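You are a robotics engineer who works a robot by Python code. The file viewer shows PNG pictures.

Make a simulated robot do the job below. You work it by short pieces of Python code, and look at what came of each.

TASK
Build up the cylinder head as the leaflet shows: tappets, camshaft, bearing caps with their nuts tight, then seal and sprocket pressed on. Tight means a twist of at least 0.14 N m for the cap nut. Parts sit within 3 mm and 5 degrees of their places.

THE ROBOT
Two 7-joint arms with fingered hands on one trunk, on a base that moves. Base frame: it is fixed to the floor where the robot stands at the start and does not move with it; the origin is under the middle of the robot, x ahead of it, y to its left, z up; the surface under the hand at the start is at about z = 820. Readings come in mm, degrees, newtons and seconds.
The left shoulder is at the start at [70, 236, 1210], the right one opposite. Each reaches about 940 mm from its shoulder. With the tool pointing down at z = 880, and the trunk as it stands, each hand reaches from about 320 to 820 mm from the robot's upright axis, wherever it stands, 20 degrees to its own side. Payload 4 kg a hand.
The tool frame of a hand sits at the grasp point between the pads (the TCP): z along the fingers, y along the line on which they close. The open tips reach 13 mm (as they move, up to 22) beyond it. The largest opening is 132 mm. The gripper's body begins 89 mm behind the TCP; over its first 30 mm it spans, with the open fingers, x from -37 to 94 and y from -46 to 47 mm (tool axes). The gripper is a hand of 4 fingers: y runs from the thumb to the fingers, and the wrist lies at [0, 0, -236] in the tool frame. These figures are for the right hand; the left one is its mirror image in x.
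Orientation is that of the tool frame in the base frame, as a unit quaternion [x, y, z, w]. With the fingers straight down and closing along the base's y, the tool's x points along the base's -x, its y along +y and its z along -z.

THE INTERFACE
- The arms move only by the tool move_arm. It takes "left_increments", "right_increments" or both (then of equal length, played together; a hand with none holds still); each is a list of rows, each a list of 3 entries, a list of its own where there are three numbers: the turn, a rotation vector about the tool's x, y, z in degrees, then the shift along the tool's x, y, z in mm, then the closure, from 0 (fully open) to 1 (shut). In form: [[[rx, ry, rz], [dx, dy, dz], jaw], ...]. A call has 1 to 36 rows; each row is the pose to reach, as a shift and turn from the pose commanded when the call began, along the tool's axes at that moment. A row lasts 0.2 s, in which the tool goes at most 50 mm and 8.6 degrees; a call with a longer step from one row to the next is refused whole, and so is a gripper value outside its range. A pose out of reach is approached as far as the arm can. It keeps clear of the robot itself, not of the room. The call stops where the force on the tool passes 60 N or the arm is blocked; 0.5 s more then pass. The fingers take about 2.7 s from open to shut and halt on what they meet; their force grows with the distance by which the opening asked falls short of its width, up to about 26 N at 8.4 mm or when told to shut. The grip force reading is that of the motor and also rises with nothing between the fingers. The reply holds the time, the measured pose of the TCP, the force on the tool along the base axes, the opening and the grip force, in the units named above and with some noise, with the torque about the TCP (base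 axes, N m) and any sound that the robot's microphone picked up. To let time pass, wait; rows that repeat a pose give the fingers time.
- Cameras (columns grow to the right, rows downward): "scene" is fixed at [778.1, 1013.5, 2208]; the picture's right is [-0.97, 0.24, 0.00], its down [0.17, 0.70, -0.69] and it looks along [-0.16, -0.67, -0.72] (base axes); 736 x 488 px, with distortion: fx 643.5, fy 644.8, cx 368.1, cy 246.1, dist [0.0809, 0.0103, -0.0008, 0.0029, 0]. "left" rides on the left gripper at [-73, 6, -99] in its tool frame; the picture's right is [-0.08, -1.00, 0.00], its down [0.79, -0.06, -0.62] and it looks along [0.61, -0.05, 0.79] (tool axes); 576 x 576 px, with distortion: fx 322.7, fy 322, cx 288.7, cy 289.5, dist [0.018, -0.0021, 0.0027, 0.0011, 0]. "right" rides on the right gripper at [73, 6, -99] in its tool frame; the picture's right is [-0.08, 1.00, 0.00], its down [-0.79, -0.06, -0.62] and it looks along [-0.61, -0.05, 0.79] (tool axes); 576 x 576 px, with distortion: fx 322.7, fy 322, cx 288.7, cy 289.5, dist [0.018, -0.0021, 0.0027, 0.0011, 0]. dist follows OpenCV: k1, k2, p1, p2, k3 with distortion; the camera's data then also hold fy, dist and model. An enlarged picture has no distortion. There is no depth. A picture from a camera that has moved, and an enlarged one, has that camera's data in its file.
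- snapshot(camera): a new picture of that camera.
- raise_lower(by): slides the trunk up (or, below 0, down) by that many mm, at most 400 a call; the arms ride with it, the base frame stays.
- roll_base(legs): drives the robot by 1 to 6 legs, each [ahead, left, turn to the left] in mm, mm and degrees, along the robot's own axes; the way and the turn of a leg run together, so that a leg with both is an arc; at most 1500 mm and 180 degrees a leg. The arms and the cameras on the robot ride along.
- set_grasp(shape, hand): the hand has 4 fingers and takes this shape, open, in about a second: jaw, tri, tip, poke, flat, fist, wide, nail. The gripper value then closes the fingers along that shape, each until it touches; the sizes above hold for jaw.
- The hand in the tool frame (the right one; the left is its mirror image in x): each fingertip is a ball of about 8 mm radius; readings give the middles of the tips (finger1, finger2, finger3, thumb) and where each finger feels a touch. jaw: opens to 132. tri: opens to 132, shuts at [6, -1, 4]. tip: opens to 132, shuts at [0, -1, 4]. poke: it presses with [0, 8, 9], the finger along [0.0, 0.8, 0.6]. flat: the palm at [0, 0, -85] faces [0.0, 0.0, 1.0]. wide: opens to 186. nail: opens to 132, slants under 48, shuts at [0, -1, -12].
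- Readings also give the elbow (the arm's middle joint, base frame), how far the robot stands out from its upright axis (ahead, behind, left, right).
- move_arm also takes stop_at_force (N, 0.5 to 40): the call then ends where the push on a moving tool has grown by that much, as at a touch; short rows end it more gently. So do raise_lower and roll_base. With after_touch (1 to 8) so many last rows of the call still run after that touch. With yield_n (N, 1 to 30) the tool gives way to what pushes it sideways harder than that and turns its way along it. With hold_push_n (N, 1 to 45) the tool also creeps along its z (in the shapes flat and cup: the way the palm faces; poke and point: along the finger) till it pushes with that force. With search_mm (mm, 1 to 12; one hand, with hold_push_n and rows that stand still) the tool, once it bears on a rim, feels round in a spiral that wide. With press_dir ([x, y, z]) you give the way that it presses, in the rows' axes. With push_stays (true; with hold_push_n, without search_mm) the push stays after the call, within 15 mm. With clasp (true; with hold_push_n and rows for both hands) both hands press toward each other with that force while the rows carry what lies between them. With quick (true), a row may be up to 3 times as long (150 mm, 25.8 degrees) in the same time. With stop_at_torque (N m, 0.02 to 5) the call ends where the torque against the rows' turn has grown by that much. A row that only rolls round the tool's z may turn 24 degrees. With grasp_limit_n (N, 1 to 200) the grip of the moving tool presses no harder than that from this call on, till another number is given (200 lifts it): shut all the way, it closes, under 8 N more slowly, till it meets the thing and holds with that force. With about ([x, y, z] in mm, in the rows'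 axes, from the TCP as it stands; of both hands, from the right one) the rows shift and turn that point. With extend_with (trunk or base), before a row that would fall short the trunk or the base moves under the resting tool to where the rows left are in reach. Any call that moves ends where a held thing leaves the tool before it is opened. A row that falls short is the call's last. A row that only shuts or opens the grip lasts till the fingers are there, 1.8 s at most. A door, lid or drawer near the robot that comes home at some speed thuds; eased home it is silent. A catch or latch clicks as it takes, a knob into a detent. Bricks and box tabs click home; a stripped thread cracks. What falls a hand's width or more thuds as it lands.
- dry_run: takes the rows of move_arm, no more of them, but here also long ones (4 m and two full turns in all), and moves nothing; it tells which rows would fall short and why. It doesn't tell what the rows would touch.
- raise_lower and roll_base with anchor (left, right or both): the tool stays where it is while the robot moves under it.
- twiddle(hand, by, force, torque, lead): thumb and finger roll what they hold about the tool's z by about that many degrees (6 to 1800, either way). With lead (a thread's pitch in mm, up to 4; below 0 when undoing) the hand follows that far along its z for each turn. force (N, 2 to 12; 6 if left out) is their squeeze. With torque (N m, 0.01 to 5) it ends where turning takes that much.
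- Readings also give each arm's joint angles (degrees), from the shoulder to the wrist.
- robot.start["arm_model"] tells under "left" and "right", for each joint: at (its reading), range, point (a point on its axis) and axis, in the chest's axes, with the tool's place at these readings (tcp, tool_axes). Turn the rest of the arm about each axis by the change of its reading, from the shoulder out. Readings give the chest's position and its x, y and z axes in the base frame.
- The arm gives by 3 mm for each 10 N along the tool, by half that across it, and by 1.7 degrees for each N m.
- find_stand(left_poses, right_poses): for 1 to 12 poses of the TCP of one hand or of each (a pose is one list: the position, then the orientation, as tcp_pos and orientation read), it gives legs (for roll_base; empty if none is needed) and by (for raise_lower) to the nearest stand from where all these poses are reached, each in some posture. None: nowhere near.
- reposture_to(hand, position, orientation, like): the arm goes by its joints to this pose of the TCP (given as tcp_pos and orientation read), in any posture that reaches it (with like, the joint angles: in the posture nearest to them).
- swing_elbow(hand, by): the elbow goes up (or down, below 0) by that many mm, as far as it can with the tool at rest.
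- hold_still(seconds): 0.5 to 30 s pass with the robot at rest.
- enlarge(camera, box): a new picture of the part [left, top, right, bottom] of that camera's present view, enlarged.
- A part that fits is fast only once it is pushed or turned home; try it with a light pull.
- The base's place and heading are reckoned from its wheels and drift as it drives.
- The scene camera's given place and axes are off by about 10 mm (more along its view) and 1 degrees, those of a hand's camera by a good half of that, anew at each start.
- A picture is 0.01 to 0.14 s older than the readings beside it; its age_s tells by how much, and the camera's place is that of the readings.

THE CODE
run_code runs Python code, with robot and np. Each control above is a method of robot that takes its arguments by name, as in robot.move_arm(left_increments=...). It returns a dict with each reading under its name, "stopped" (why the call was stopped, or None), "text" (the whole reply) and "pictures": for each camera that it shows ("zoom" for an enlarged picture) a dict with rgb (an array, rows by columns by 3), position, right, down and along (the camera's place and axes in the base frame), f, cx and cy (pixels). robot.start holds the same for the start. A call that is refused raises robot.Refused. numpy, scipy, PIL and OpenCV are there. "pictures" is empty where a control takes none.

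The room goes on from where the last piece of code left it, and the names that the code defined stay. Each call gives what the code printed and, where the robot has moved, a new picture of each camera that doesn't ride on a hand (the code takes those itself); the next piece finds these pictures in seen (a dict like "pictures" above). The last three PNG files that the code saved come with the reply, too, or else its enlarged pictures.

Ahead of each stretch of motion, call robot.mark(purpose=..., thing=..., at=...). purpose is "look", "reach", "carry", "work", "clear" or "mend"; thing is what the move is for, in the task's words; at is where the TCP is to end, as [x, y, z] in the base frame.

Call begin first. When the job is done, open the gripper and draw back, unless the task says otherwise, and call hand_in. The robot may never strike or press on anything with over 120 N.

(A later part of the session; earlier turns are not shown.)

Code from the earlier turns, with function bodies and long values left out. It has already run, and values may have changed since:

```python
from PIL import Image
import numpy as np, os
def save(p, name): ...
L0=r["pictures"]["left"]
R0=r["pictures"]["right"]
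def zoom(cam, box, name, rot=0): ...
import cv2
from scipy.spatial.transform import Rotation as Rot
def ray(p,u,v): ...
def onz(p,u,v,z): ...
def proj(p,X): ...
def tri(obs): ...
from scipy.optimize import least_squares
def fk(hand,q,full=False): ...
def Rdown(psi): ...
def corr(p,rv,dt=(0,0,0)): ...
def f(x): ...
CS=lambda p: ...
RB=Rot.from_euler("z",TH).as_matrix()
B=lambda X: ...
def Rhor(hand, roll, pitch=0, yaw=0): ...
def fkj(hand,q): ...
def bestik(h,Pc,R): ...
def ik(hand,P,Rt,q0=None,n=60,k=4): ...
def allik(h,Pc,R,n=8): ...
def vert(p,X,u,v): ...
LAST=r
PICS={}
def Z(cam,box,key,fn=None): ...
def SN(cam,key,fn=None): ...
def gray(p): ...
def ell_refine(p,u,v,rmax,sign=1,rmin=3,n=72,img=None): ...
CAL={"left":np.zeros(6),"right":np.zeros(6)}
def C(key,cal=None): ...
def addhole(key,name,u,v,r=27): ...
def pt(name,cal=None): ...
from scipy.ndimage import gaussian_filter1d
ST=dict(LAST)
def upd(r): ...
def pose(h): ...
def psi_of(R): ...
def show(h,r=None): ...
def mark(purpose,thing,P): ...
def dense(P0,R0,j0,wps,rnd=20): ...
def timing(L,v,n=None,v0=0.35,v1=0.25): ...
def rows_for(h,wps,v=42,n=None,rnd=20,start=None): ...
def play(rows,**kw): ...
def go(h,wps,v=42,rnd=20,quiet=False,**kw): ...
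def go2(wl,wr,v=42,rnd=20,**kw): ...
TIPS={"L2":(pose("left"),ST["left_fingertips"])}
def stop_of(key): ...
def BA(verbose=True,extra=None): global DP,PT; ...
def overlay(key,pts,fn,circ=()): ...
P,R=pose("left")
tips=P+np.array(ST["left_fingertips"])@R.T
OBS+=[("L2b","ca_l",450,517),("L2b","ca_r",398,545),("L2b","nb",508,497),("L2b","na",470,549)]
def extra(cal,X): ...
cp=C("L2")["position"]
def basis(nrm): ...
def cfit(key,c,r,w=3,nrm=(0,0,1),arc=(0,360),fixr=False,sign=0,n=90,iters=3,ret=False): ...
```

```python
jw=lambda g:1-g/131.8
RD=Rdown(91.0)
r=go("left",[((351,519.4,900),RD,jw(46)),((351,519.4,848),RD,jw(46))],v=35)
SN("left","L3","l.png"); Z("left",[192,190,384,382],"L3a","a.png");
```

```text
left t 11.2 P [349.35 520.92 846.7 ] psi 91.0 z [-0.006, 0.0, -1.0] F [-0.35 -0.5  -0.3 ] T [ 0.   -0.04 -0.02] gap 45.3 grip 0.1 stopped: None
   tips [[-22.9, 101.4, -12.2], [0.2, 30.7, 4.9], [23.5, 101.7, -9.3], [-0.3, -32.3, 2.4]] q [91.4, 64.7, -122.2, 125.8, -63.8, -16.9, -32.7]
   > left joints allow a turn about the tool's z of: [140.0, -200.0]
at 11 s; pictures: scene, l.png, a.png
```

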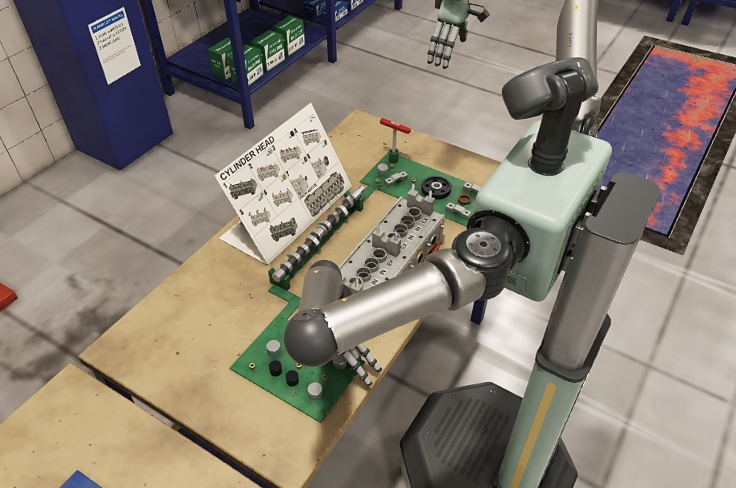

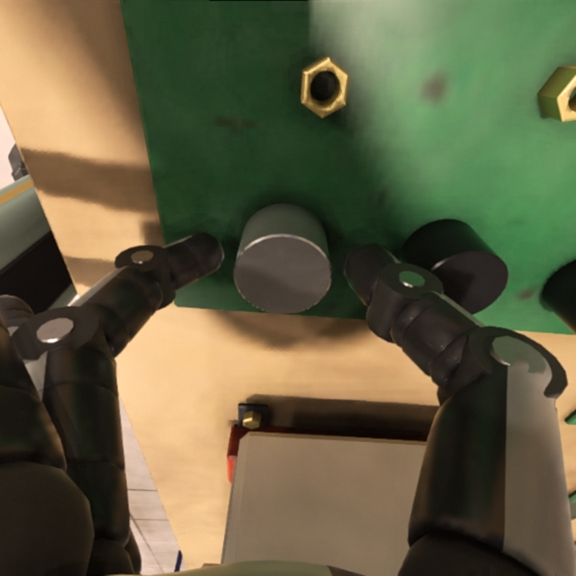

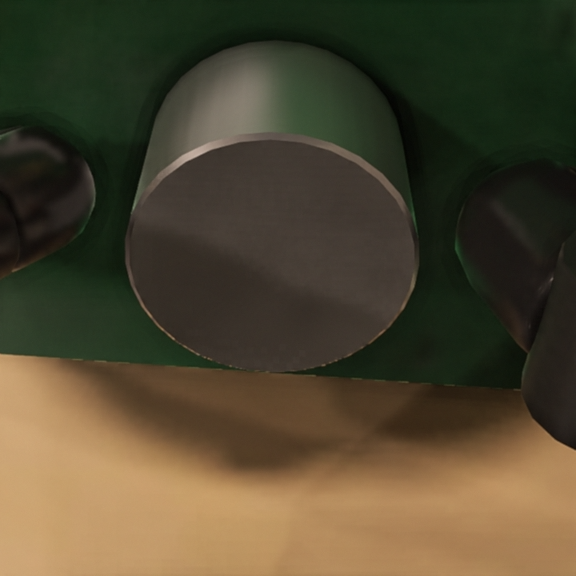

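```python
def addcirc(key,name,c,r,**kw):
    c,r,q=cfit(key,c,r,**kw); u,v=proj(C(key),c)[0]
    global OBS
    OBS=[o for o in OBS if not(o[0]==key and o[1]==name)]+[(key,name,u,v)]; print(key,name,c,round(r,2),round(q,2)); return c
Z("left",[276,40,372,136],"L3b","b.png")
addcirc("L3a","s2",onz(C("L3a"),272,252,849),17.5,w=2); addcirc("L2a","s2",(351,519.4,849),17.5,w=2); addcirc("L1c","s2",(351,519.4,849),17.5,w=2)
addcirc("L2a","b2",(416,522,849),15.3,w=2); addcirc("L1c","b2",(416,522,849),15.3,w=2)
print(cfit("L3b",onz(C("L3b"),294,285,833),4.2,w=1.5,sign=1))
P,R=pose("left"); tips=P+np.array(ST["left_fingertips"])@R.T; cp=C("L3")["position"]
overlay("L3a",[tips[1],tips[3],P],"a.png",[(tips[1],9,tips[1]-cp),(tips[3],9,tips[3]-cp)])
```

```text
L3a s2 [350.6  518.49 849.  ] 17.69 0.82
L2a s2 [351.  519.4 849. ] 17.64 0.93
L1c s2 [351.01 519.42 849.  ] 17.32 0.89
L2a b2 [416.15 521.82 849.  ] 15.14 0.77
L1c b2 [415.71 522.28 849.  ] 15.32 0.9
(array([357.41, 576.  , 833.  ]), np.float64(4.40560893998716), np.float64(0.9111111111111111))
at 11 s; pictures: b.png, a.png
```

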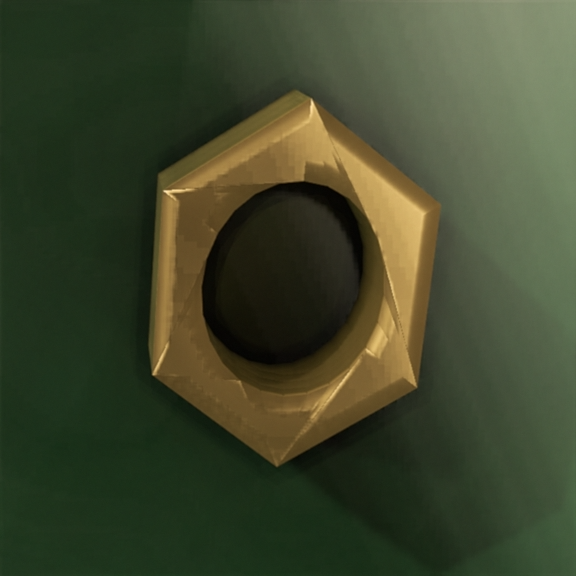

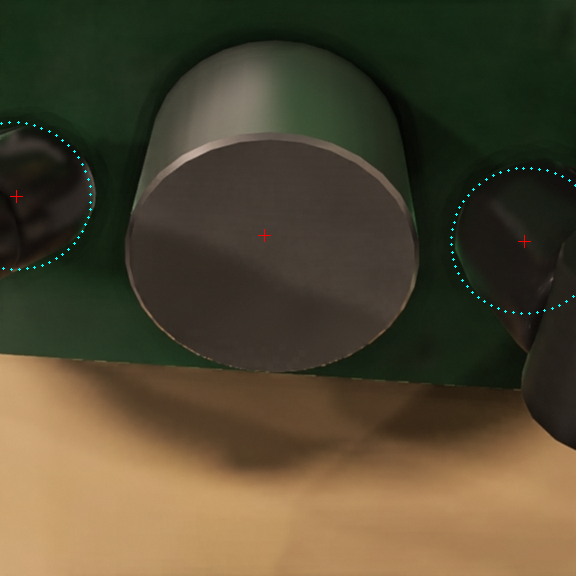

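```python
OBS.append(("L3b","n3",291.5,287.3))
BA(extra=extra)
hd=PT["N0"]-PT["N3"]; HA=np.degrees(np.arctan2(-hd[0],hd[1])); print("head angle",HA)
s2=PT["s2"]
r=go("left",[((s2[0]-0.8,s2[1],847.3),RD,jw(42))],quiet=True)
r=play({"left":[[[0,0,0],[0,0,0],1.0]]},grasp_limit_n=12); show("left",r)
Z("left",[192,190,384,382],"L4a","a.png");
```

```text
left [ 0.07 -0.12 -0.52] [3.6  4.44 5.91] sd [0.11 0.23 0.27] [1.51 2.55 3.14]
right [ 0.37  0.4  -0.05] [ 1.37 -0.63 -3.  ] sd [0.28 0.34 0.3 ] [3.16 3.63 3.71]
rms 0.20277398952204367 []
{'L1': ([0.0, 0.01, -0.01], [-0.0, 0.0, 0.0]), 'L2': ([-0.0, 0.02, 0.01], [-0.1, -0.1, -0.0]), 'L3': ([0.01, -0.01, 0.01], [0.1, 0.1, -0.0]), 'R1': ([0.01, 0.01, 0.01], [-0.0, 0.0, 0.0])}
F3 [474.09 105.87 925.54]; F4 [475.54  25.25 925.59]; N0 [355.14 369.48 925.56]; N1 [356.57 288.52 925.57]; N2 [358.2  196.2  925.57]; N3 [359.86 103.98 925.58]; SLf [ 440.27  389.58 1006.36]; SLn [ 383.77  388.43 1006.4 ]; SRf [ 447.2     5.6  1006.35]; b2 [415.45 521.96 851.01]; ca_l [ 609.58 -138.33  842.87]; ca_r [ 588.2 -190.1  842.8]; cc_f [ 386.52 -141.73  842.86]; n2 [431.47 581.91 834.06]; n3 [357.37 576.27 834.28]; na [ 647.21 -217.51  834.27]; nb [ 646.11 -126.95  834.14]; s2 [350.73 519.34 850.4 ]; 
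head angle 1.0182628415732617
left t 13.2 P [350.64 519.66 846.2 ] psi 91.1 z [0.003, 0.003, -1.0] F [-0.49 -0.22 -1.3 ] T [ 0.01 -0.03  0.03] gap 30.6 grip 12.5 stopped: None
   tips [[-22.5, 93.2, -4.3], [-0.2, 21.6, 5.0], [23.0, 93.9, -5.2], [0.3, -25.7, 2.6]] q [91.5, 64.4, -122.2, 126.1, -63.9, -17.5, -32.0]
   > left_touch: [-, [1.6, 15.6, 5.5], -, [0.1, -18.5, 3.0]]
   > left joints allow a turn about the tool's z of: [140.0, -200.0]
at 13 s; pictures: scene, a.png
```

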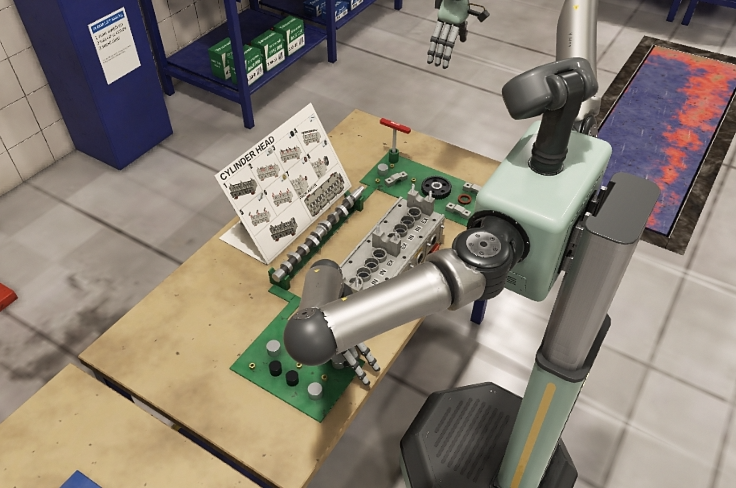

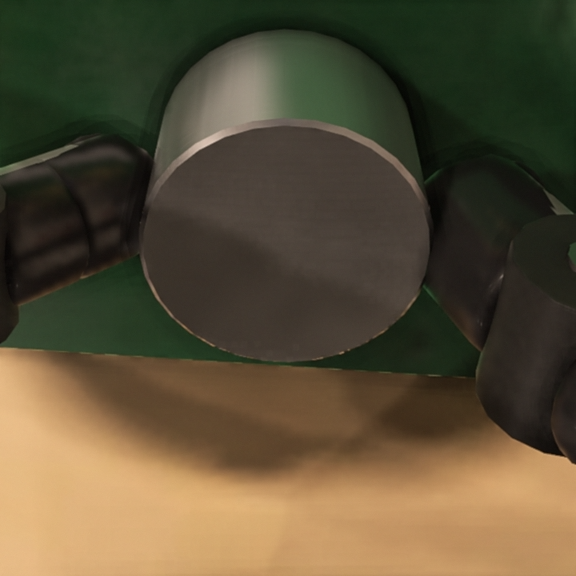

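```python
HC=np.array([415.5,197.05,0]); HU=np.array([-np.sin(np.radians(1.02)),np.cos(np.radians(1.02)),0]); HN=np.array([HU[1],-HU[0],0])
def H(u,n=0,z=0): return HC+u*HU+n*HN+[0,0,z]
def Hinv(X): X=np.array(X)-HC; return np.array([X@HU,X@HN,X[2]])
BU=[157.5,117.5,77.5,37.5,-37.5,-77.5,-117.5,-157.5]
for i,u in enumerate(BU):
    k="L1a" if u>0 else "L1b"; ex=i in(0,3,4,7)
    c,r,q=cfit(k,H(u,0,943.5),16.2 if ex else 18.2,w=1.2,sign=1); print(i+1,Hinv(c),round(r,2),round(q,2))
overlay("L1b",[],"b.png",[(H(u,0,943.5),r,(0,0,1)) for u in BU[4:] for r in(19.7,)])
def held(h,key,r,zt=-3.5,w=3):
    P,R=pose(h); c,rr,q=cfit(key,P+R@[0,-1.5,zt],r,w=w,nrm=-R[:,2]); return R.T@(c-P),rr,q
print(held("left","L4a",17.5))
T=H(77.5,-1.7,982)
mark("carry","silver tappet",H(77.5,-1.7,955))
r=go("left",[((351,519,930),RD,1),((385,470,1052),RD,1),((412,340,1055),RD,1),(T+[0,0,40],RD,1),(T,RD,1)],rnd=40)
SN("left","L5","l.png"); Z("left",[192,150,384,342],"L5a","a.png"); print(held("left","L5a",17.5))
```

```text
1 [156.46   0.15 943.5 ] 16.13 0.66
2 [117.27  -0.11 943.5 ] 18.68 0.88
3 [ 77.29   0.65 943.5 ] 18.01 0.62
4 [ 37.45   0.05 943.5 ] 15.53 0.98
5 [-37.35  -0.2  943.5 ] 16.26 0.66
6 [-76.21   0.23 943.5 ] 17.63 0.72
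7 [-115.96    0.34  943.5 ] 17.75 0.74
8 [-156.83    0.12  943.5 ] 16.67 0.77
(array([ 1.33, -2.55, -3.5 ]), np.float64(17.363447047108988), np.float64(0.7444444444444445))
left t 17.1 P [412.91 273.28 982.4 ] psi 91.0 z [-0.001, -0.002, -1.0] F [-0.5  0.2 -0.8] T [-0.03 -0.   -0.02] gap 30.3 grip 12.0 stopped: None
   tips [[-23.2, 86.4, 0.5], [-0.1, 21.4, 4.7], [23.0, 78.5, 2.9], [0.3, -25.7, 2.6]] q [111.9, 19.5, -115.7, 120.2, -64.3, 9.0, 8.5]
   > left_touch: [-, [-0.4, 15.3, 4.9], -, [-0.8, -18.6, 3.2]]
   > left joints allow a turn about the tool's z of: [190.0, -160.0]
(array([ 2.49, -3.17, -3.5 ]), np.float64(17.429093068054573), np.float64(0.7444444444444445))
at 17 s; pictures: scene, b.png, l.png, a.png
```

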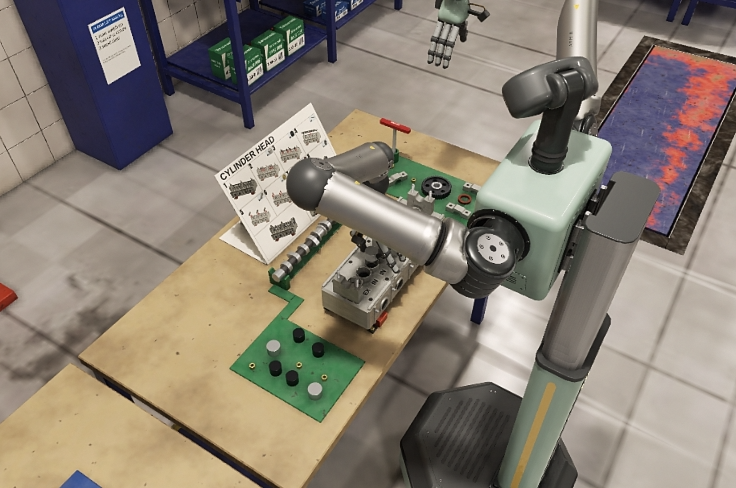

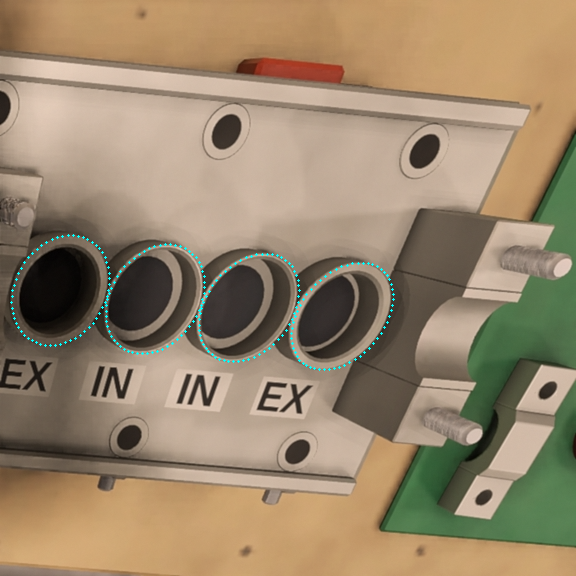

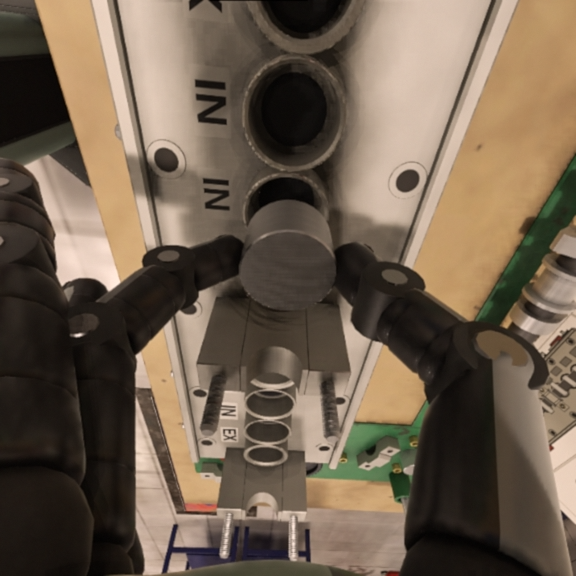

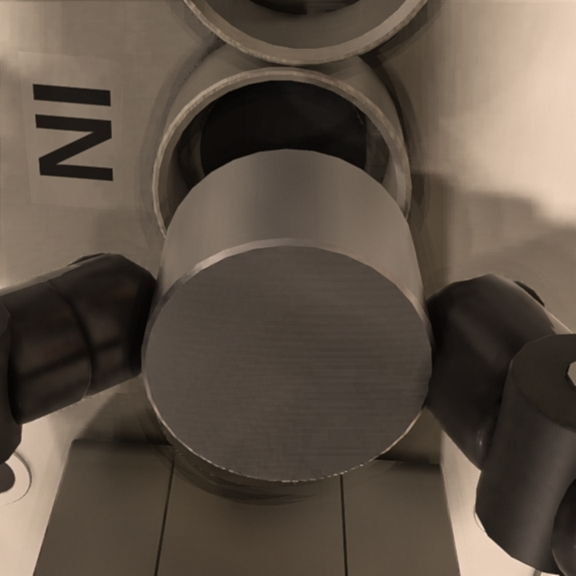

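```python
Z("left",[230,45,360,175],"L5b","b.png"); Z("left",[120,110,216,206],"L5c"); Z("left",[360,130,456,226],"L5d")
def autohole(key,name,X):
    c,r,q=cfit(key,X,3.6,w=2,sign=1); u,v=proj(C(key),c)[0]; print(key,name,c,round(r,2),round(q,2))
    if q>0.6: OBS.append((key,name,u,v))
autohole("L5c","N1",PT["N1"]); autohole("L5d","F1",H(92.3,57.3,925.5))
BA(extra=extra)
for z in(942,943.5,945):
    print(z,[ (lambda t:(Hinv(t[0]),round(t[1],2),round(t[2],2)))(x) for x in (cfit("L5b",H(117.3,0,z),19.8,w=1.0),cfit("L1a",H(117.3,0,z),19.8,w=1.0),cfit("L5a",H(77.3,0,z),19.8,w=1.0,arc=(-10,190)))])
P,R=pose("left")
for zt in(-2.5,-3.5,-4.5):
    t=cfit("L5a",P+R@[2.5,-3,zt],17.5,w=2); b=cfit("L5a",P+R@[2.5,-3,zt+26],17.5,w=2,arc=(30,150),fixr=True); print(zt,Hinv(t[0]),t[1:],Hinv(b[0]),b[1:])
overlay("L5a",[],"a.png",[(t[0],17.5,(0,0,1)),(b[0],17.5,(0,0,1)),(H(77.3,0,943.5),19.8,(0,0,1))])
```

```text
L5c N1 [356.59 291.15 925.57] 2.38 0.61
L5d F1 [470.96 291.61 925.5 ] 3.7 0.53
left [ 0.    0.03 -0.6 ] [1.8  5.33 6.36] sd [0.11 0.15 0.14] [1.02 2.46 3.11]
right [ 0.37  0.57 -0.11] [ 2.2  -0.46 -2.93] sd [0.27 0.3  0.25] [3.07 3.22 3.47]
rms 0.3163356168990555 []
{'L1': ([-0.02, -0.03, -0.0], [-0.0, 0.0, -0.2]), 'L2': ([0.01, 0.04, -0.01], [-0.2, 0.2, -0.0]), 'L3': ([0.01, -0.02, 0.0], [0.2, 0.1, 0.1]), 'L5': ([-0.04, 0.0, 0.01], [0.0, -0.3, 0.1]), 'R1': ([0.01, 0.01, 0.01], [-0.0, 0.0, 0.0])}
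F3 [473.32 107.16 926.88]; F4 [474.99  26.6  926.92]; N0 [354.03 369.81 926.9 ]; N1 [355.64 289.45 926.93]; N2 [357.49 197.02 926.89]; N3 [359.36 104.94 926.9 ]; SLf [ 438.63  390.18 1007.34]; SLn [ 382.4   388.96 1007.36]; SRf [ 446.77    6.87 1007.33]; b2 [413.66 521.57 853.05]; ca_l [ 609.   -136.29  844.76]; ca_r [ 587.81 -187.98  844.7 ]; cc_f [ 386.61 -140.34  844.79]; n2 [429.45 581.14 836.18]; n3 [355.78 575.26 836.42]; na [ 646.65 -215.12  836.33]; nb [ 645.35 -124.84  836.18]; s2 [349.36 518.84 851.92]; 
942 [(array([116.83,   0.09, 942.  ]), np.float64(19.52), np.float64(0.41)), (array([117.04,  -0.25, 942.  ]), np.float64(19.38), np.float64(0.42)), (array([ 75.85,  -0.52, 942.  ]), np.float64(19.56), np.float64(0.63))]
943.5 [(array([117.1 ,   0.03, 943.5 ]), np.float64(19.32), np.float64(0.42)), (array([118.18,  -0.77, 943.5 ]), np.float64(19.6), np.float64(0.61)), (array([ 75.67,   0.41, 943.5 ]), np.float64(20.36), np.float64(0.53))]
945 [(array([116.09,  -1.01, 945.  ]), np.float64(19.8), np.float64(0.8)), (array([118.16,  -0.62, 945.  ]), np.float64(19.54), np.float64(0.64)), (array([ 76.38,   0.37, 945.  ]), np.float64(20.14), np.float64(0.56))]
-2.5 [ 71.68   0.61 984.9 ] (np.float64(17.681837929024066), np.float64(0.7888888888888889)) [ 72.44   0.58 958.9 ] (17.5, np.float64(0.9888888888888889))
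-3.5 [ 72.39   0.56 985.9 ] (np.float64(17.499300125500937), np.float64(0.8)) [ 72.84   0.53 959.9 ] (17.5, np.float64(1.0))
-4.5 [ 73.09   0.51 986.9 ] (np.float64(17.316038820398592), np.float64(0.8111111111111111)) [ 73.23   0.49 960.9 ] (17.5, np.float64(1.0))
at 17 s; pictures: b.png, a.png
```

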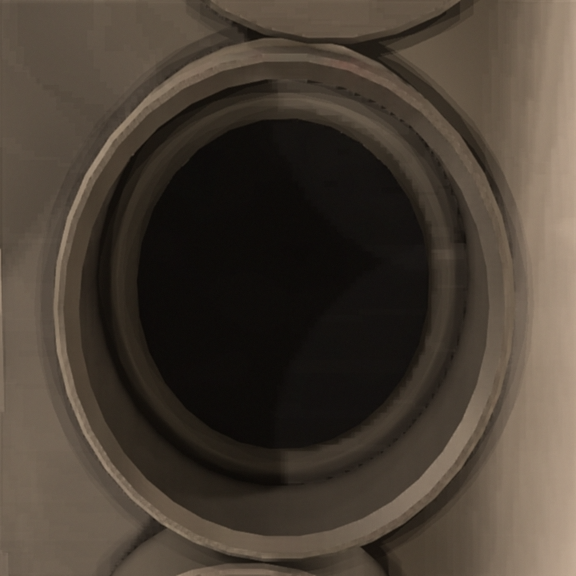

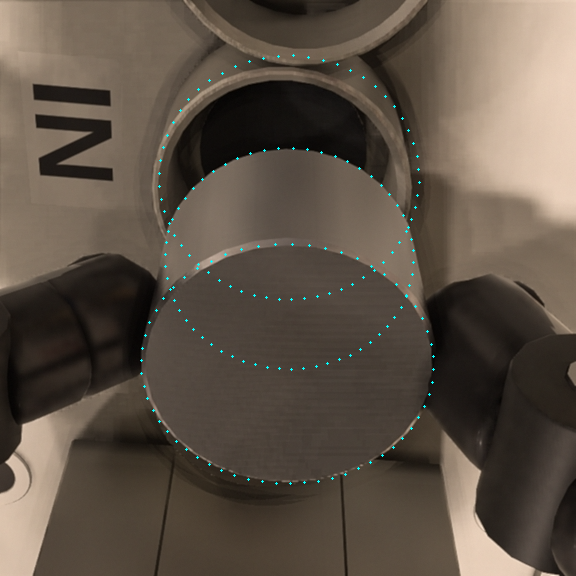

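```python
OBS=[o for o in OBS if o[0] not in("L5c","L5d")]
def autohole(key,name,X):
    c,r,q=cfit(key,X,5.0,w=3,sign=1); u,v=proj(C(key),c)[0]; print(key,name,c,round(r,2),round(q,2))
    if q>0.8 and abs(r-5)<.8: OBS.append((key,name,u,v))
BA(extra=extra,verbose=False)
autohole("L5c","N1",PT["N1"]); autohole("L5d","F1",H(92.3,57.3,925.5))
BA(extra=extra)
def headframe():
    global HC,HU,HN,ZD
    model={"N0":(173,-57.3),"N1":(92.2,-57.3),"N2":(0,-57.3),"N3":(-92.2,-57.3),"N4":(-173,-57.3),"F0":(173,57.3),"F1":(92.2,57.3),"F2":(0,57.3),"F3":(-92.2,57.3),"F4":(-173,57.3),"SLf":(192,28.2),"SLn":(192,-28.2),"SRf":(-192,28.2),"SRn":(-192,-28.2),"SMf":(0,28.2),"SMn":(0,-28.2)}
    ns=[n for n in model if n in PT]
    def f(x):
        U=np.array([-np.sin(x[2]),np.cos(x[2])]); N=np.array([U[1],-U[0]])
        return np.concatenate([x[:2]+model[n][0]*U+model[n][1]*N-PT[n][:2] for n in ns])
    s=least_squares(f,[415,197,0]); x=s.x; HC=np.array([x[0],x[1],0]); HU=np.array([-np.sin(x[2]),np.cos(x[2]),0]); HN=np.array([HU[1],-HU[0],0])
    ZD=np.mean([PT[n][2] for n in ns if n[0]!="S"]); print("head",HC,np.degrees(x[2]),ZD,{n:Hinv(PT[n]).round(1).tolist() for n in ns})
headframe()
for z in(ZD+16,ZD+18,ZD+20):
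    print(z,[ (lambda t:(Hinv(t[0]),round(t[1],2),round(t[2],2)))(x) for x in (cfit("L5b",H(117,0,z),19.6,w=1.2),cfit("L1a",H(117,0,z),19.6,w=1.2),cfit("L5a",H(77,0,z),19.6,w=1.2,arc=(-10,190)))])
overlay("L5b",[],"b.png",[(H(117,0,ZD+18),19.6,(0,0,1)),(H(117,0,ZD+18),18,(0,0,1))])
overlay("L5a",[],"a.png",[(H(77,0,ZD+18),19.6,(0,0,1))])
```

```text
L5c N1 [356.84 287.78 925.57] 5.53 0.99
L5d F1 [471.62 289.76 925.5 ] 5.54 1.0
left [ 0.07 -0.12 -0.58] [3.77 3.99 5.62] sd [0.11 0.15 0.13] [0.92 2.45 3.11]
right [ 0.34  0.41 -0.06] [ 1.42 -0.17 -2.61] sd [0.26 0.3  0.25] [3.06 3.21 3.47]
rms 0.24405313502045775 []
{'L1': ([0.0, 0.02, -0.01], [-0.0, 0.0, 0.1]), 'L2': ([-0.01, 0.01, 0.01], [-0.1, -0.2, 0.1]), 'L3': ([0.01, -0.01, 0.0], [0.1, 0.1, -0.0]), 'L5': ([0.02, 0.01, -0.0], [-0.0, 0.1, -0.2]), 'R1': ([0.01, 0.01, 0.01], [-0.0, 0.0, 0.0])}
F1 [471.44 290.65 925.47]; F3 [474.77 106.03 925.4 ]; F4 [476.27  25.4  925.44]; N0 [355.46 369.63 925.39]; N1 [356.91 288.54 925.42]; N2 [358.7  196.26 925.42]; N3 [360.46 104.02 925.44]; SLf [ 440.72  389.76 1006.2 ]; SLn [ 384.14  388.54 1006.24]; SRf [ 447.92    5.72 1006.2 ]; b2 [415.67 522.37 850.59]; ca_l [ 610.53 -138.16  842.6 ]; ca_r [ 589.16 -189.98  842.53]; cc_f [ 387.35 -141.65  842.57]; n2 [431.64 582.43 833.69]; n3 [357.44 576.74 833.9 ]; na [ 648.25 -217.38  833.94]; nb [ 647.09 -126.76  833.81]; s2 [350.85 519.68 850.07]; 
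head [415.94 197.31   0.  ] 1.053741231872876 925.4262121352904 {'N0': [173.4, -57.3, 925.4], 'N1': [92.3, -57.3, 925.4], 'N2': [-0.0, -57.3, 925.4], 'N3': [-92.3, -57.2, 925.4], 'F1': [92.3, 57.2, 925.5], 'F3': [-92.3, 57.1, 925.4], 'F4': [-173.0, 57.2, 925.4], 'SLf': [192.0, 28.3, 1006.2], 'SLn': [191.8, -28.3, 1006.2], 'SRf': [-192.1, 28.5, 1006.2]}
941.4262121352904 [(array([116.91,   0.12, 941.43]), np.float64(20.17), np.float64(0.88)), (array([116.76,   0.38, 941.43]), np.float64(19.31), np.float64(0.66)), (array([ 76.28,   0.11, 941.43]), np.float64(20.18), np.float64(0.81))]
943.4262121352904 [(array([117.26,   0.08, 943.43]), np.float64(19.88), np.float64(0.88)), (array([116.8 ,   0.61, 943.43]), np.float64(19.23), np.float64(0.66)), (array([ 77.22,   0.07, 943.43]), np.float64(19.89), np.float64(0.82))]
945.4262121352904 [(array([117.62,   0.04, 945.43]), np.float64(19.6), np.float64(0.88)), (array([116.73,   0.81, 945.43]), np.float64(19.16), np.float64(0.69)), (array([ 76.53,   0.56, 945.43]), np.float64(19.23), np.float64(0.57))]
at 17 s; pictures: b.png, a.png
```

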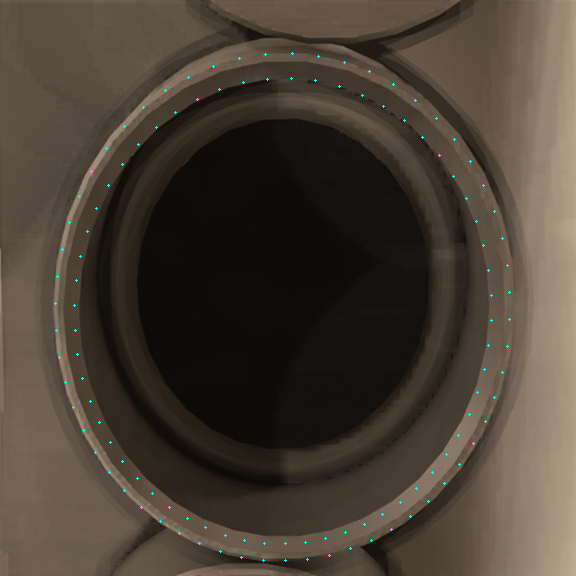

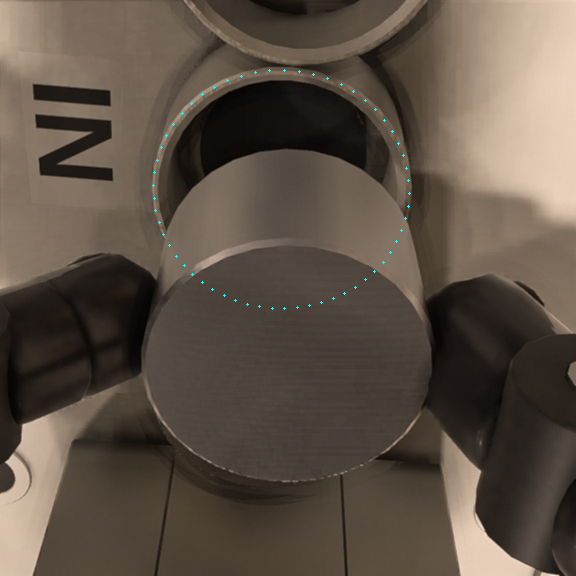

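```python
BU=[156.8,117.0,77.1,37.3,-37.3,-77.1,-117.0,-156.8]; ZR=943.4
def heldtap(h,key,r,zt=-3.3):
    P,R=pose(h)
    t=cfit(key,P+R@[0.5,-2,zt],r,w=3.5); b=cfit(key,t[0]-[0,0,26],r,w=2.5,arc=(30,150) if h=="left" else (210,330),fixr=True)
    print("top",Hinv(t[0]),np.round(t[1:],2),"bottom",Hinv(b[0]),np.round(b[2],2),"in tool",R.T@(t[0]-P),R.T@(b[0]-P)); return t[0],b[0]
t,b=heldtap("left","L5a",17.5)
P,R=pose("left"); d=H(BU[2])-(0.7*b+0.3*t); d[2]=0; print(d)
r=go("left",[(P+d+[0,0,-10],RD,1)],quiet=False)
Z("left",[192,150,384,342],"L6a","a.png"); t,b=heldtap("left","L6a",17.5)
```

```text
top [ 73.99   1.66 985.7 ] [17.47  0.76] bottom [ 74.41   1.61 959.7 ] 1.0 in tool [ 2.03 -3.28 -3.3 ] [ 1.56 -3.26 22.7 ]
[-1.67  2.79  0.  ]
left t 17.9 P [411.52 276.87 973.3 ] psi 91.0 z [-0.001, -0.002, -1.0] F [ 0.36 -0.35  0.2 ] T [-0.03 -0.01  0.01] gap 30.3 grip 12.2 stopped: None
   tips [[-23.2, 86.4, 0.5], [-0.1, 21.4, 4.7], [23.0, 78.5, 2.9], [0.3, -25.7, 2.6]] q [110.7, 19.6, -116.4, 120.3, -63.8, 7.5, 8.3]
   > left_touch: [-, [0.4, 16.4, 4.9], -, [-0.7, -18.7, 2.2]]
   > left joints allow a turn about the tool's z of: [190.0, -160.0]
top [ 80.21  -0.45 976.6 ] [17.18  0.76] bottom [ 80.12  -0.55 950.6 ] 0.94 in tool [-0.58 -2.51 -3.3 ] [-0.54 -2.43 22.7 ]
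at 18 s; pictures: scene, a.png
```

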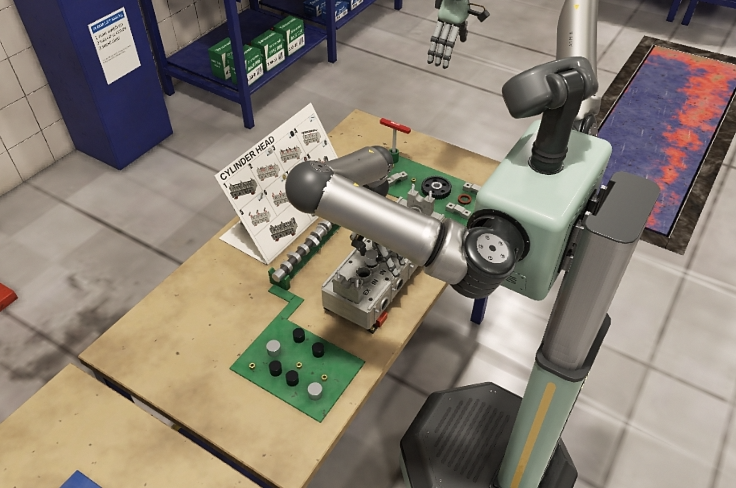

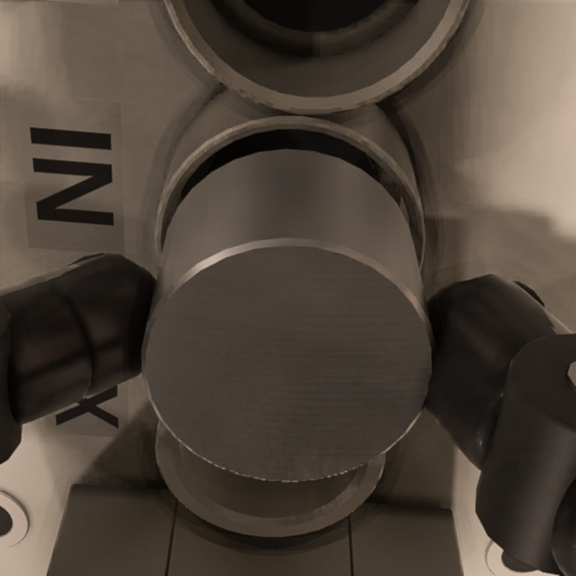

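```python
def camM(p):
    M=np.array([p["right"],p["down"],p["along"]]).T; U,_,Vt=np.linalg.svd(M); return RB.T@np.array(p["position"]),RB.T@U@Vt
def rel(p,P,R):
    o,M=camM(p); return R.T@(o-P),np.degrees(Rot.from_matrix(R.T@M).as_rotvec())
print(rel(PICS["L6a"],*pose("left")))
print(rel(PICS["L2"],*TIPS["L2"][0]))
for h,p,s in(("left",L0,robot.start),("right",R0,robot.start),("left",PICS["L1"],LAST),("right",PICS["R1"],LAST)):
    print(h,rel(p,RB.T@np.array(s[h+"_tcp_pos"]),RB.T@Rot.from_quat(s[h+"_orientation"]).as_matrix()))
print(robot.snapshot(camera="left")["text"], robot.snapshot(camera="left")["taken"])
print(PICS["L6a"]["position"],PICS["L6a"]["age_s"],robot.snapshot(camera="left")["pictures"]["left"]["position"])
```

```text
(array([-73.45,   6.14, -99.43]), array([-28.92,  31.15, -90.61]))
(array([-73.53,   5.3 , -98.56]), array([-28.9 ,  31.19, -90.6 ]))
left (array([-72.69,   4.25, -99.94]), array([-28.84,  31.28, -90.69]))
right (array([ 73.8 ,   7.5 , -99.53]), array([-28.89, -31.16,  90.6 ]))
left (array([-74.07,   6.87, -98.8 ]), array([-29.03,  31.27, -90.73]))
right (array([ 73.45,   7.18, -98.59]), array([-28.81, -31.34,  90.45]))
taken 
[ 532.9  -45.9 1072.6] 0.018 [ 532.9  -45.9 1072.6]
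at 18 s; pictures: none, as the robot has not moved
```

```python
print(camM(PICS["L5a"])[0],camM(PICS["L6a"])[0])
Z("left",[120,110,216,206],"L6c"); Z("left",[360,130,456,226],"L6d")
print(cfit("L6c",PT["N1"],5.5,w=3,sign=1),PT["N1"]); print(cfit("L6d",PT["F1"],5.5,w=3,sign=1),PT["F1"])
overlay("L6a",[],"a.png",[(H(77.1,0,ZR),19.9,(0,0,1)),(H(37.3,0,ZR),19.9,(0,0,1))])
print(robot.dry_run(left_increments=[[[0,0,0],[0,0,0],1.0]]))
```

```text
[ 406.26  345.1  1083.4 ] [ 404.14  350.38 1072.6 ]
(array([356.4 , 290.31, 925.42]), np.float64(5.524773991195493), np.float64(0.9666666666666667)) [356.91 288.54 925.42]
(array([471.03, 292.49, 925.47]), np.float64(5.520603444124752), np.float64(1.0)) [471.44 290.65 925.47]
{'stopped': None, 'text': 'every row is in reach\nleft fingertips at the last pose, as now bent (base frame): [[439.0, -25.0, 973.0], [469.0, -88.0, 968.0], [413.0, -64.0, 970.0], [502.0, -120.0, 970.0]]', 'every row is in reach': '', 'left fingertips at the last pose, as now bent (base frame)': [[439.0, -25.0, 973.0], [469.0, -88.0, 968.0], [413.0, -64.0, 970.0], [502.0, -120.0, 970.0]], 'pictures': {}}
at 18 s; pictures: scene, a.png
```

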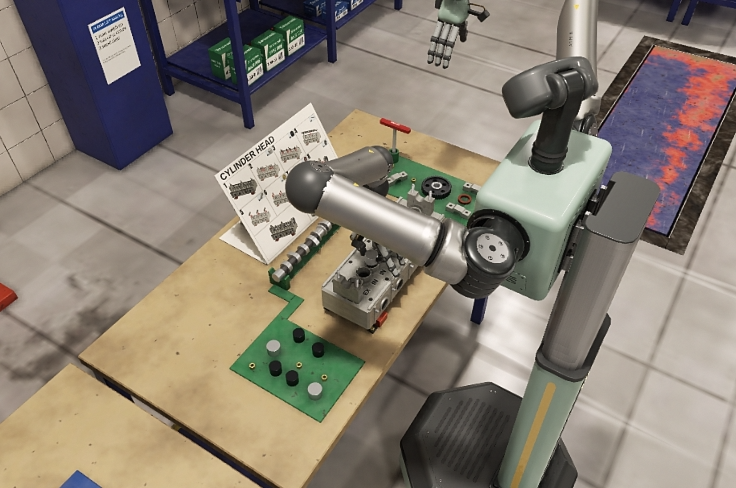

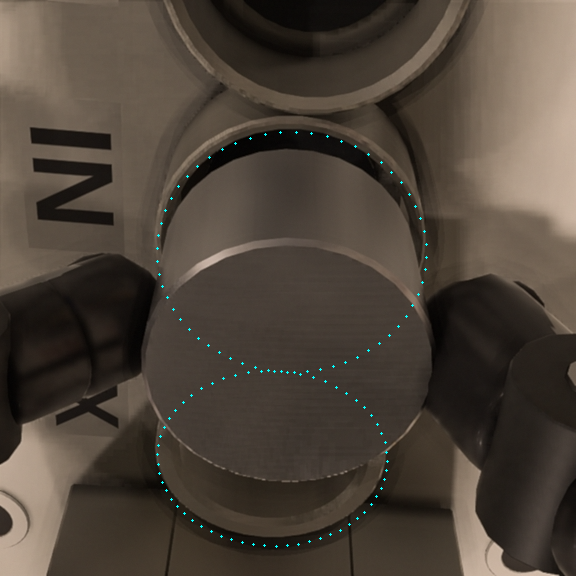

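```python
import inspect
MOUNT={"left":np.array([-73.4,5.65,-99.1]),"right":np.array([73.4,5.65,-99.1])}
def mountR(h):
    s=1 if h=="left" else -1
    al=np.array([s*0.6152,-0.0474,0.787]); al/=np.linalg.norm(al); ri=np.cross(al,[0,0,1.]); ri/=np.linalg.norm(ri); return np.array([ri,np.cross(al,ri),al]).T
for h,p,s in(("left",L0,robot.start),("right",R0,robot.start)):
    print(np.degrees(Rot.from_matrix(mountR(h)).as_rotvec()))
DPOS={}
def C(key,cal=None):
    p=PICS[key]; x=(cal or CAL)[p["cam"]]; q=corr(p,x[:3],x[3:])
    for k in("position","right","down","along"): q[k]=RB.T@q[k]
    q["position"]=q["position"]+DPOS.get(stop_of(key),0)
    return q
def campose(key):
    p=PICS[key]; o,M=camM(p); R=M@mountR(p["cam"]).T
    return o+DPOS.get(stop_of(key),0)-R@MOUNT[p["cam"]],R
HOLES={"N0":(173.2,-57.3),"N1":(92.3,-57.3),"N2":(0,-57.3),"N3":(-92.3,-57.3),"N4":(-173.2,-57.3),"F0":(173.2,57.3),"F1":(92.3,57.3),"F2":(0,57.3),"F3":(-92.3,57.3),"F4":(-173.2,57.3)}
NST={"left":6,"right":1}
def snap(h,fn=None):
    NST[h]+=1; key=h[0].upper()+str(NST[h]); SN(h,key,fn); return key
def zat(key,X,rad,suf,fn=None,minw=96):
    p=C(key); u,v=proj(p,X)[0]; d=(np.array(X)-p["position"]); dep=d@p["along"]
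    w=int(min(576,max(minw,2*rad*323*np.linalg.norm(d)/dep**2))); l=int(np.clip(u-w/2,0,576-w)); t=int(np.clip(v-w/2,0,576-w))
    Z(PICS[key]["cam"],[l,t,l+w,t+w],key+suf,fn); return key+suf
def loc(h,fn=None,maxd=300,verbose=True):
    key=snap(h,fn); got=[]
    for n,(u_,n_) in HOLES.items():
        X=H(u_,n_,ZD); p=C(key); d=X-p["position"]
        if d@p["along"]<40 or np.linalg.norm(d)>maxd: continue
        u,v=proj(p,X)[0]
        if not(14<u<562 and 14<v<562): continue
        k=zat(key,X,12,"h"+n)
        try: c,r,q=cfit(k,X,5.5,w=3.2,sign=1)
        except Exception: continue
        if q>0.8 and abs(r-5.5)<0.45 and np.linalg.norm(c-X)<5: got.append((k,n,X,*proj(C(k),c)[0]))
    def f(x):
        e=[x/0.8]
        for k,n,X,u,v in got:
            o,d=ray(C(k),u,v); e.append(np.cross(X-o-x,d)/(0.08+0.0008*np.linalg.norm(X-o)))
        return np.concatenate(e)
    s=least_squares(f,np.zeros(3)); DPOS[key]=s.x
    LOCOBS.extend([(k,n,u,v) for k,n,X,u,v in got])
    P,R=campose(key)
    if verbose: print(key,"holes",[g[1] for g in got],"corr",s.x,"res %.2f"%np.abs(s.fun[3:]).max(initial=0),"TCP(head)",Hinv(P),"psi %.1f"%psi_of(R),"z",np.round(R[:,2],3).tolist())
    return key
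LOCOBS=[]
def heldtap(key,r,fn="a.png"):
    P,R=campose(key); h=PICS[key]["cam"]; k=zat(key,P+R@[0,-2,6],30,"t",fn); zt=-3.3
    for i in range(2):
        t=cfit(k,P+R@[0.5,-2,zt],r,w=3.5,nrm=-R[:,2])
        if i==0:
            o=C(k)["position"]; X=o+(t[0]-o)*r/t[1]; zt=float(np.clip((R.T@(X-P))[2],-5,-1.5))
    b=cfit(k,t[0]+26*R[:,2],r,w=2.5,arc=(30,150) if h=="left" else (210,330),fixr=True,nrm=-R[:,2])
    print("top",Hinv(t[0]),np.round(t[1:],2),"bottom",Hinv(b[0]),np.round(b[2],2),"in tool",R.T@(t[0]-P),R.T@(b[0]-P)); return t[0],b[0]
k=loc("left"); t,b=heldtap(k,17.5)
overlay(k+"t",[],"a.png",[(H(77.1,0,ZR),19.9,(0,0,1)),(H(37.3,0,ZR),19.9,(0,0,1)),(b,17.5,(0,0,1))])
```

```text
[-28.95  31.27 -90.56]
[-28.95 -31.27  90.56]
L7 holes ['N1', 'N2', 'F1'] corr [ 0.47 -1.7  -0.13] res 0.75 TCP(head) [ 78.13  -3.1  973.37] psi 91.0 z [-0.002, -0.0, -1.0]
top [ 77.4    0.05 974.87] [17.45  0.76] bottom [ 77.77  -0.05 948.87] 1.0 in tool [ 0.73 -3.15 -1.5 ] [ 0.35 -3.1  24.5 ]
at 18 s; pictures: a.png
```

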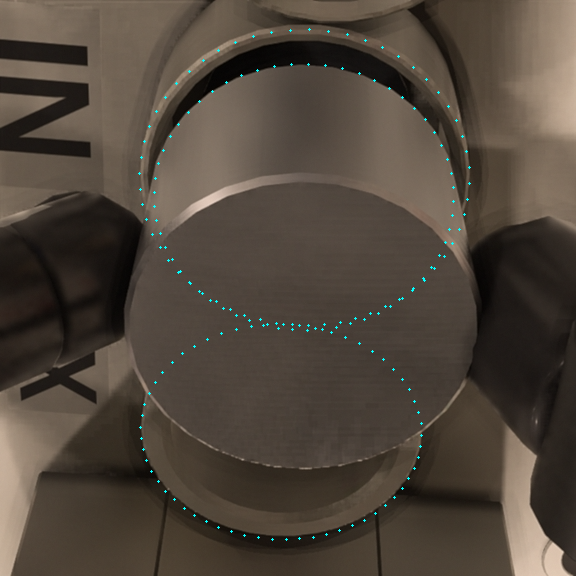

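```python
def rel_move(h,ds,jaw=None,v=42,rnd=20,**kw):
    P,R=pose(h); return go(h,[(P+np.array(d,float),R,jaw) for d in ds],v=v,rnd=rnd,**kw)
r=rel_move("left",[(0,-0.4,-3),(0,-0.4,-24)],v=6,rnd=2,stop_at_force=4)
k=loc("left","l.png"); t,b=heldtap(k,17.5)
```

```text
left t 19.4 P [411.76 274.54 961.3 ] psi 91.0 z [-0.001, -0.002, -1.0] F [ 1.14 -0.41 -0.1 ] T [-0.01  0.01 -0.02] gap 29.6 grip 12.0 stopped: stopped in row 5 (left hand): the force on the tool changed by as much as was asked; the commanded pose now lies on the row's line, as far along as the tool got
   tips [[-23.2, 86.4, 0.5], [-0.1, 21.9, 6.4], [23.0, 78.5, 2.9], [0.3, -25.7, 2.6]] q [109.3, 19.2, -117.0, 119.7, -63.5, 6.1, 7.9]
   > left_touch: [-, [-0.1, 17.4, 5.2], -, [-0.6, -18.6, 3.3]]
   > left joints allow a turn about the tool's z of: [190.0, -160.0]
   > stopped in row 5 (left hand): the force on the tool changed by as much as was asked; the commanded pose now lies on the row's line, as far along as the tool got
L8 holes ['N1', 'N2', 'F1', 'F2'] corr [-0.15 -1.3  -0.35] res 0.93 TCP(head) [ 77.25  -2.75 962.51] psi 91.1 z [-0.002, 0.0, -1.0]
top [ 77.05  -0.29 964.58] [17.5   0.74] bottom [ 77.01   0.91 938.58] 0.62 in tool [ 0.2  -2.45 -2.07] [ 0.25 -3.7  23.93]
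at 19 s; pictures: scene, l.png, a.png
```

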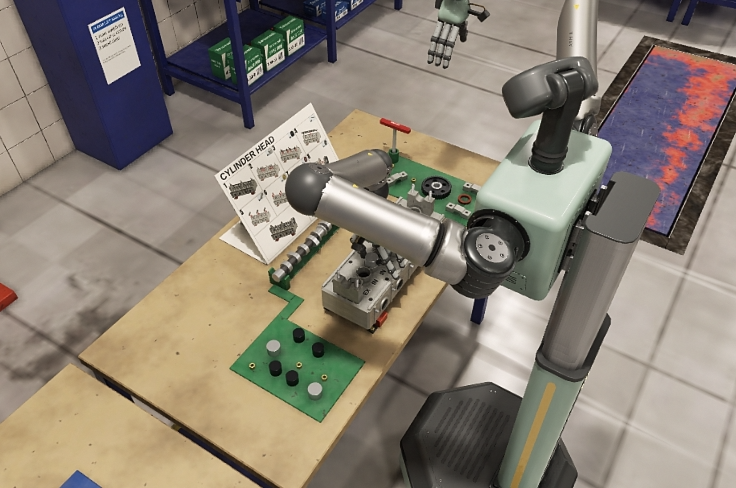

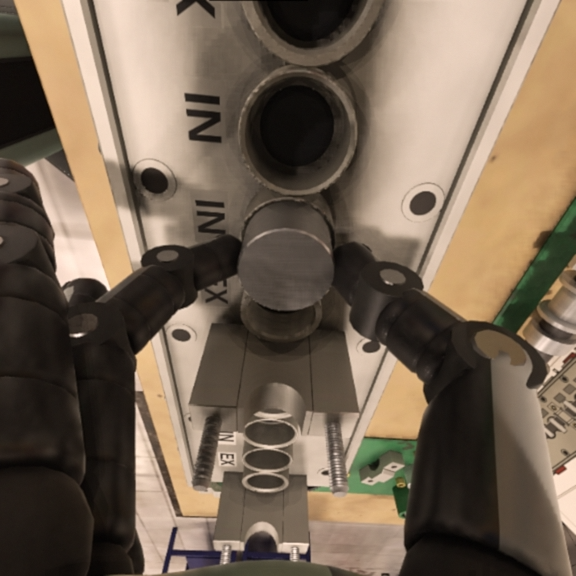

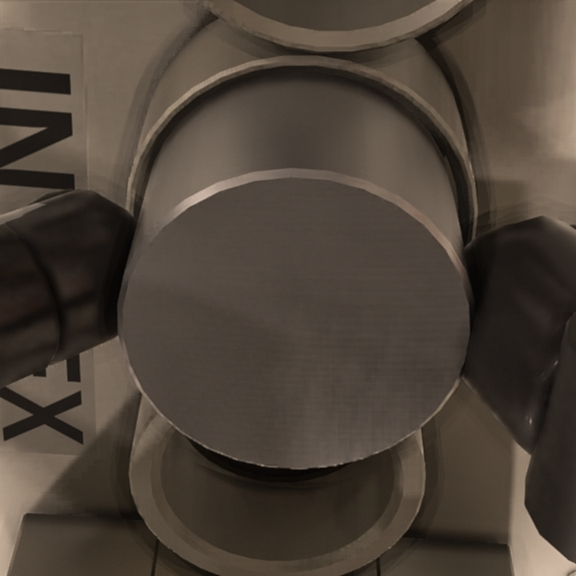

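```python
r=rel_move("left",[(0,0,-16)],v=4,stop_at_force=6)
k=loc("left","l.png"); t,b=heldtap(k,17.5)
```

```text
left t 21.1 P [411.54 275.17 953.8 ] psi 91.0 z [-0.001, -0.002, -1.0] F [ 0.31 -1.98  1.3 ] T [-0.04  0.02  0.06] gap 29.7 grip 12.5 stopped: stopped in row 6 (left hand): the force on the tool changed by as much as was asked; the commanded pose now lies on the row's line, as far along as the tool got
   tips [[-23.2, 86.4, 0.5], [-0.1, 21.9, 6.4], [23.0, 78.5, 2.9], [0.3, -25.7, 2.6]] q [108.3, 19.1, -117.5, 119.2, -63.2, 5.2, 7.4]
   > left_touch: [-, [0.9, 16.9, 5.7], -, [-0.7, -17.9, 2.9]]
   > left joints allow a turn about the tool's z of: [190.0, -170.0]
   > stopped in row 6 (left hand): the force on the tool changed by as much as was asked; the commanded pose now lies on the row's line, as far along as the tool got
L9 holes ['N1', 'N2', 'F1', 'F2'] corr [-0.43 -0.71  0.29] res 0.98 TCP(head) [ 77.45  -2.65 954.43] psi 91.1 z [-0.003, 0.001, -1.0]
top [ 77.97  -0.34 957.7 ] [17.5   0.66] bottom [ 75.04   0.13 931.7 ] 0.57 in tool [-0.52 -2.3  -3.28] [ 2.42 -2.85 22.72]
at 21 s; pictures: scene, l.png, a.png
```

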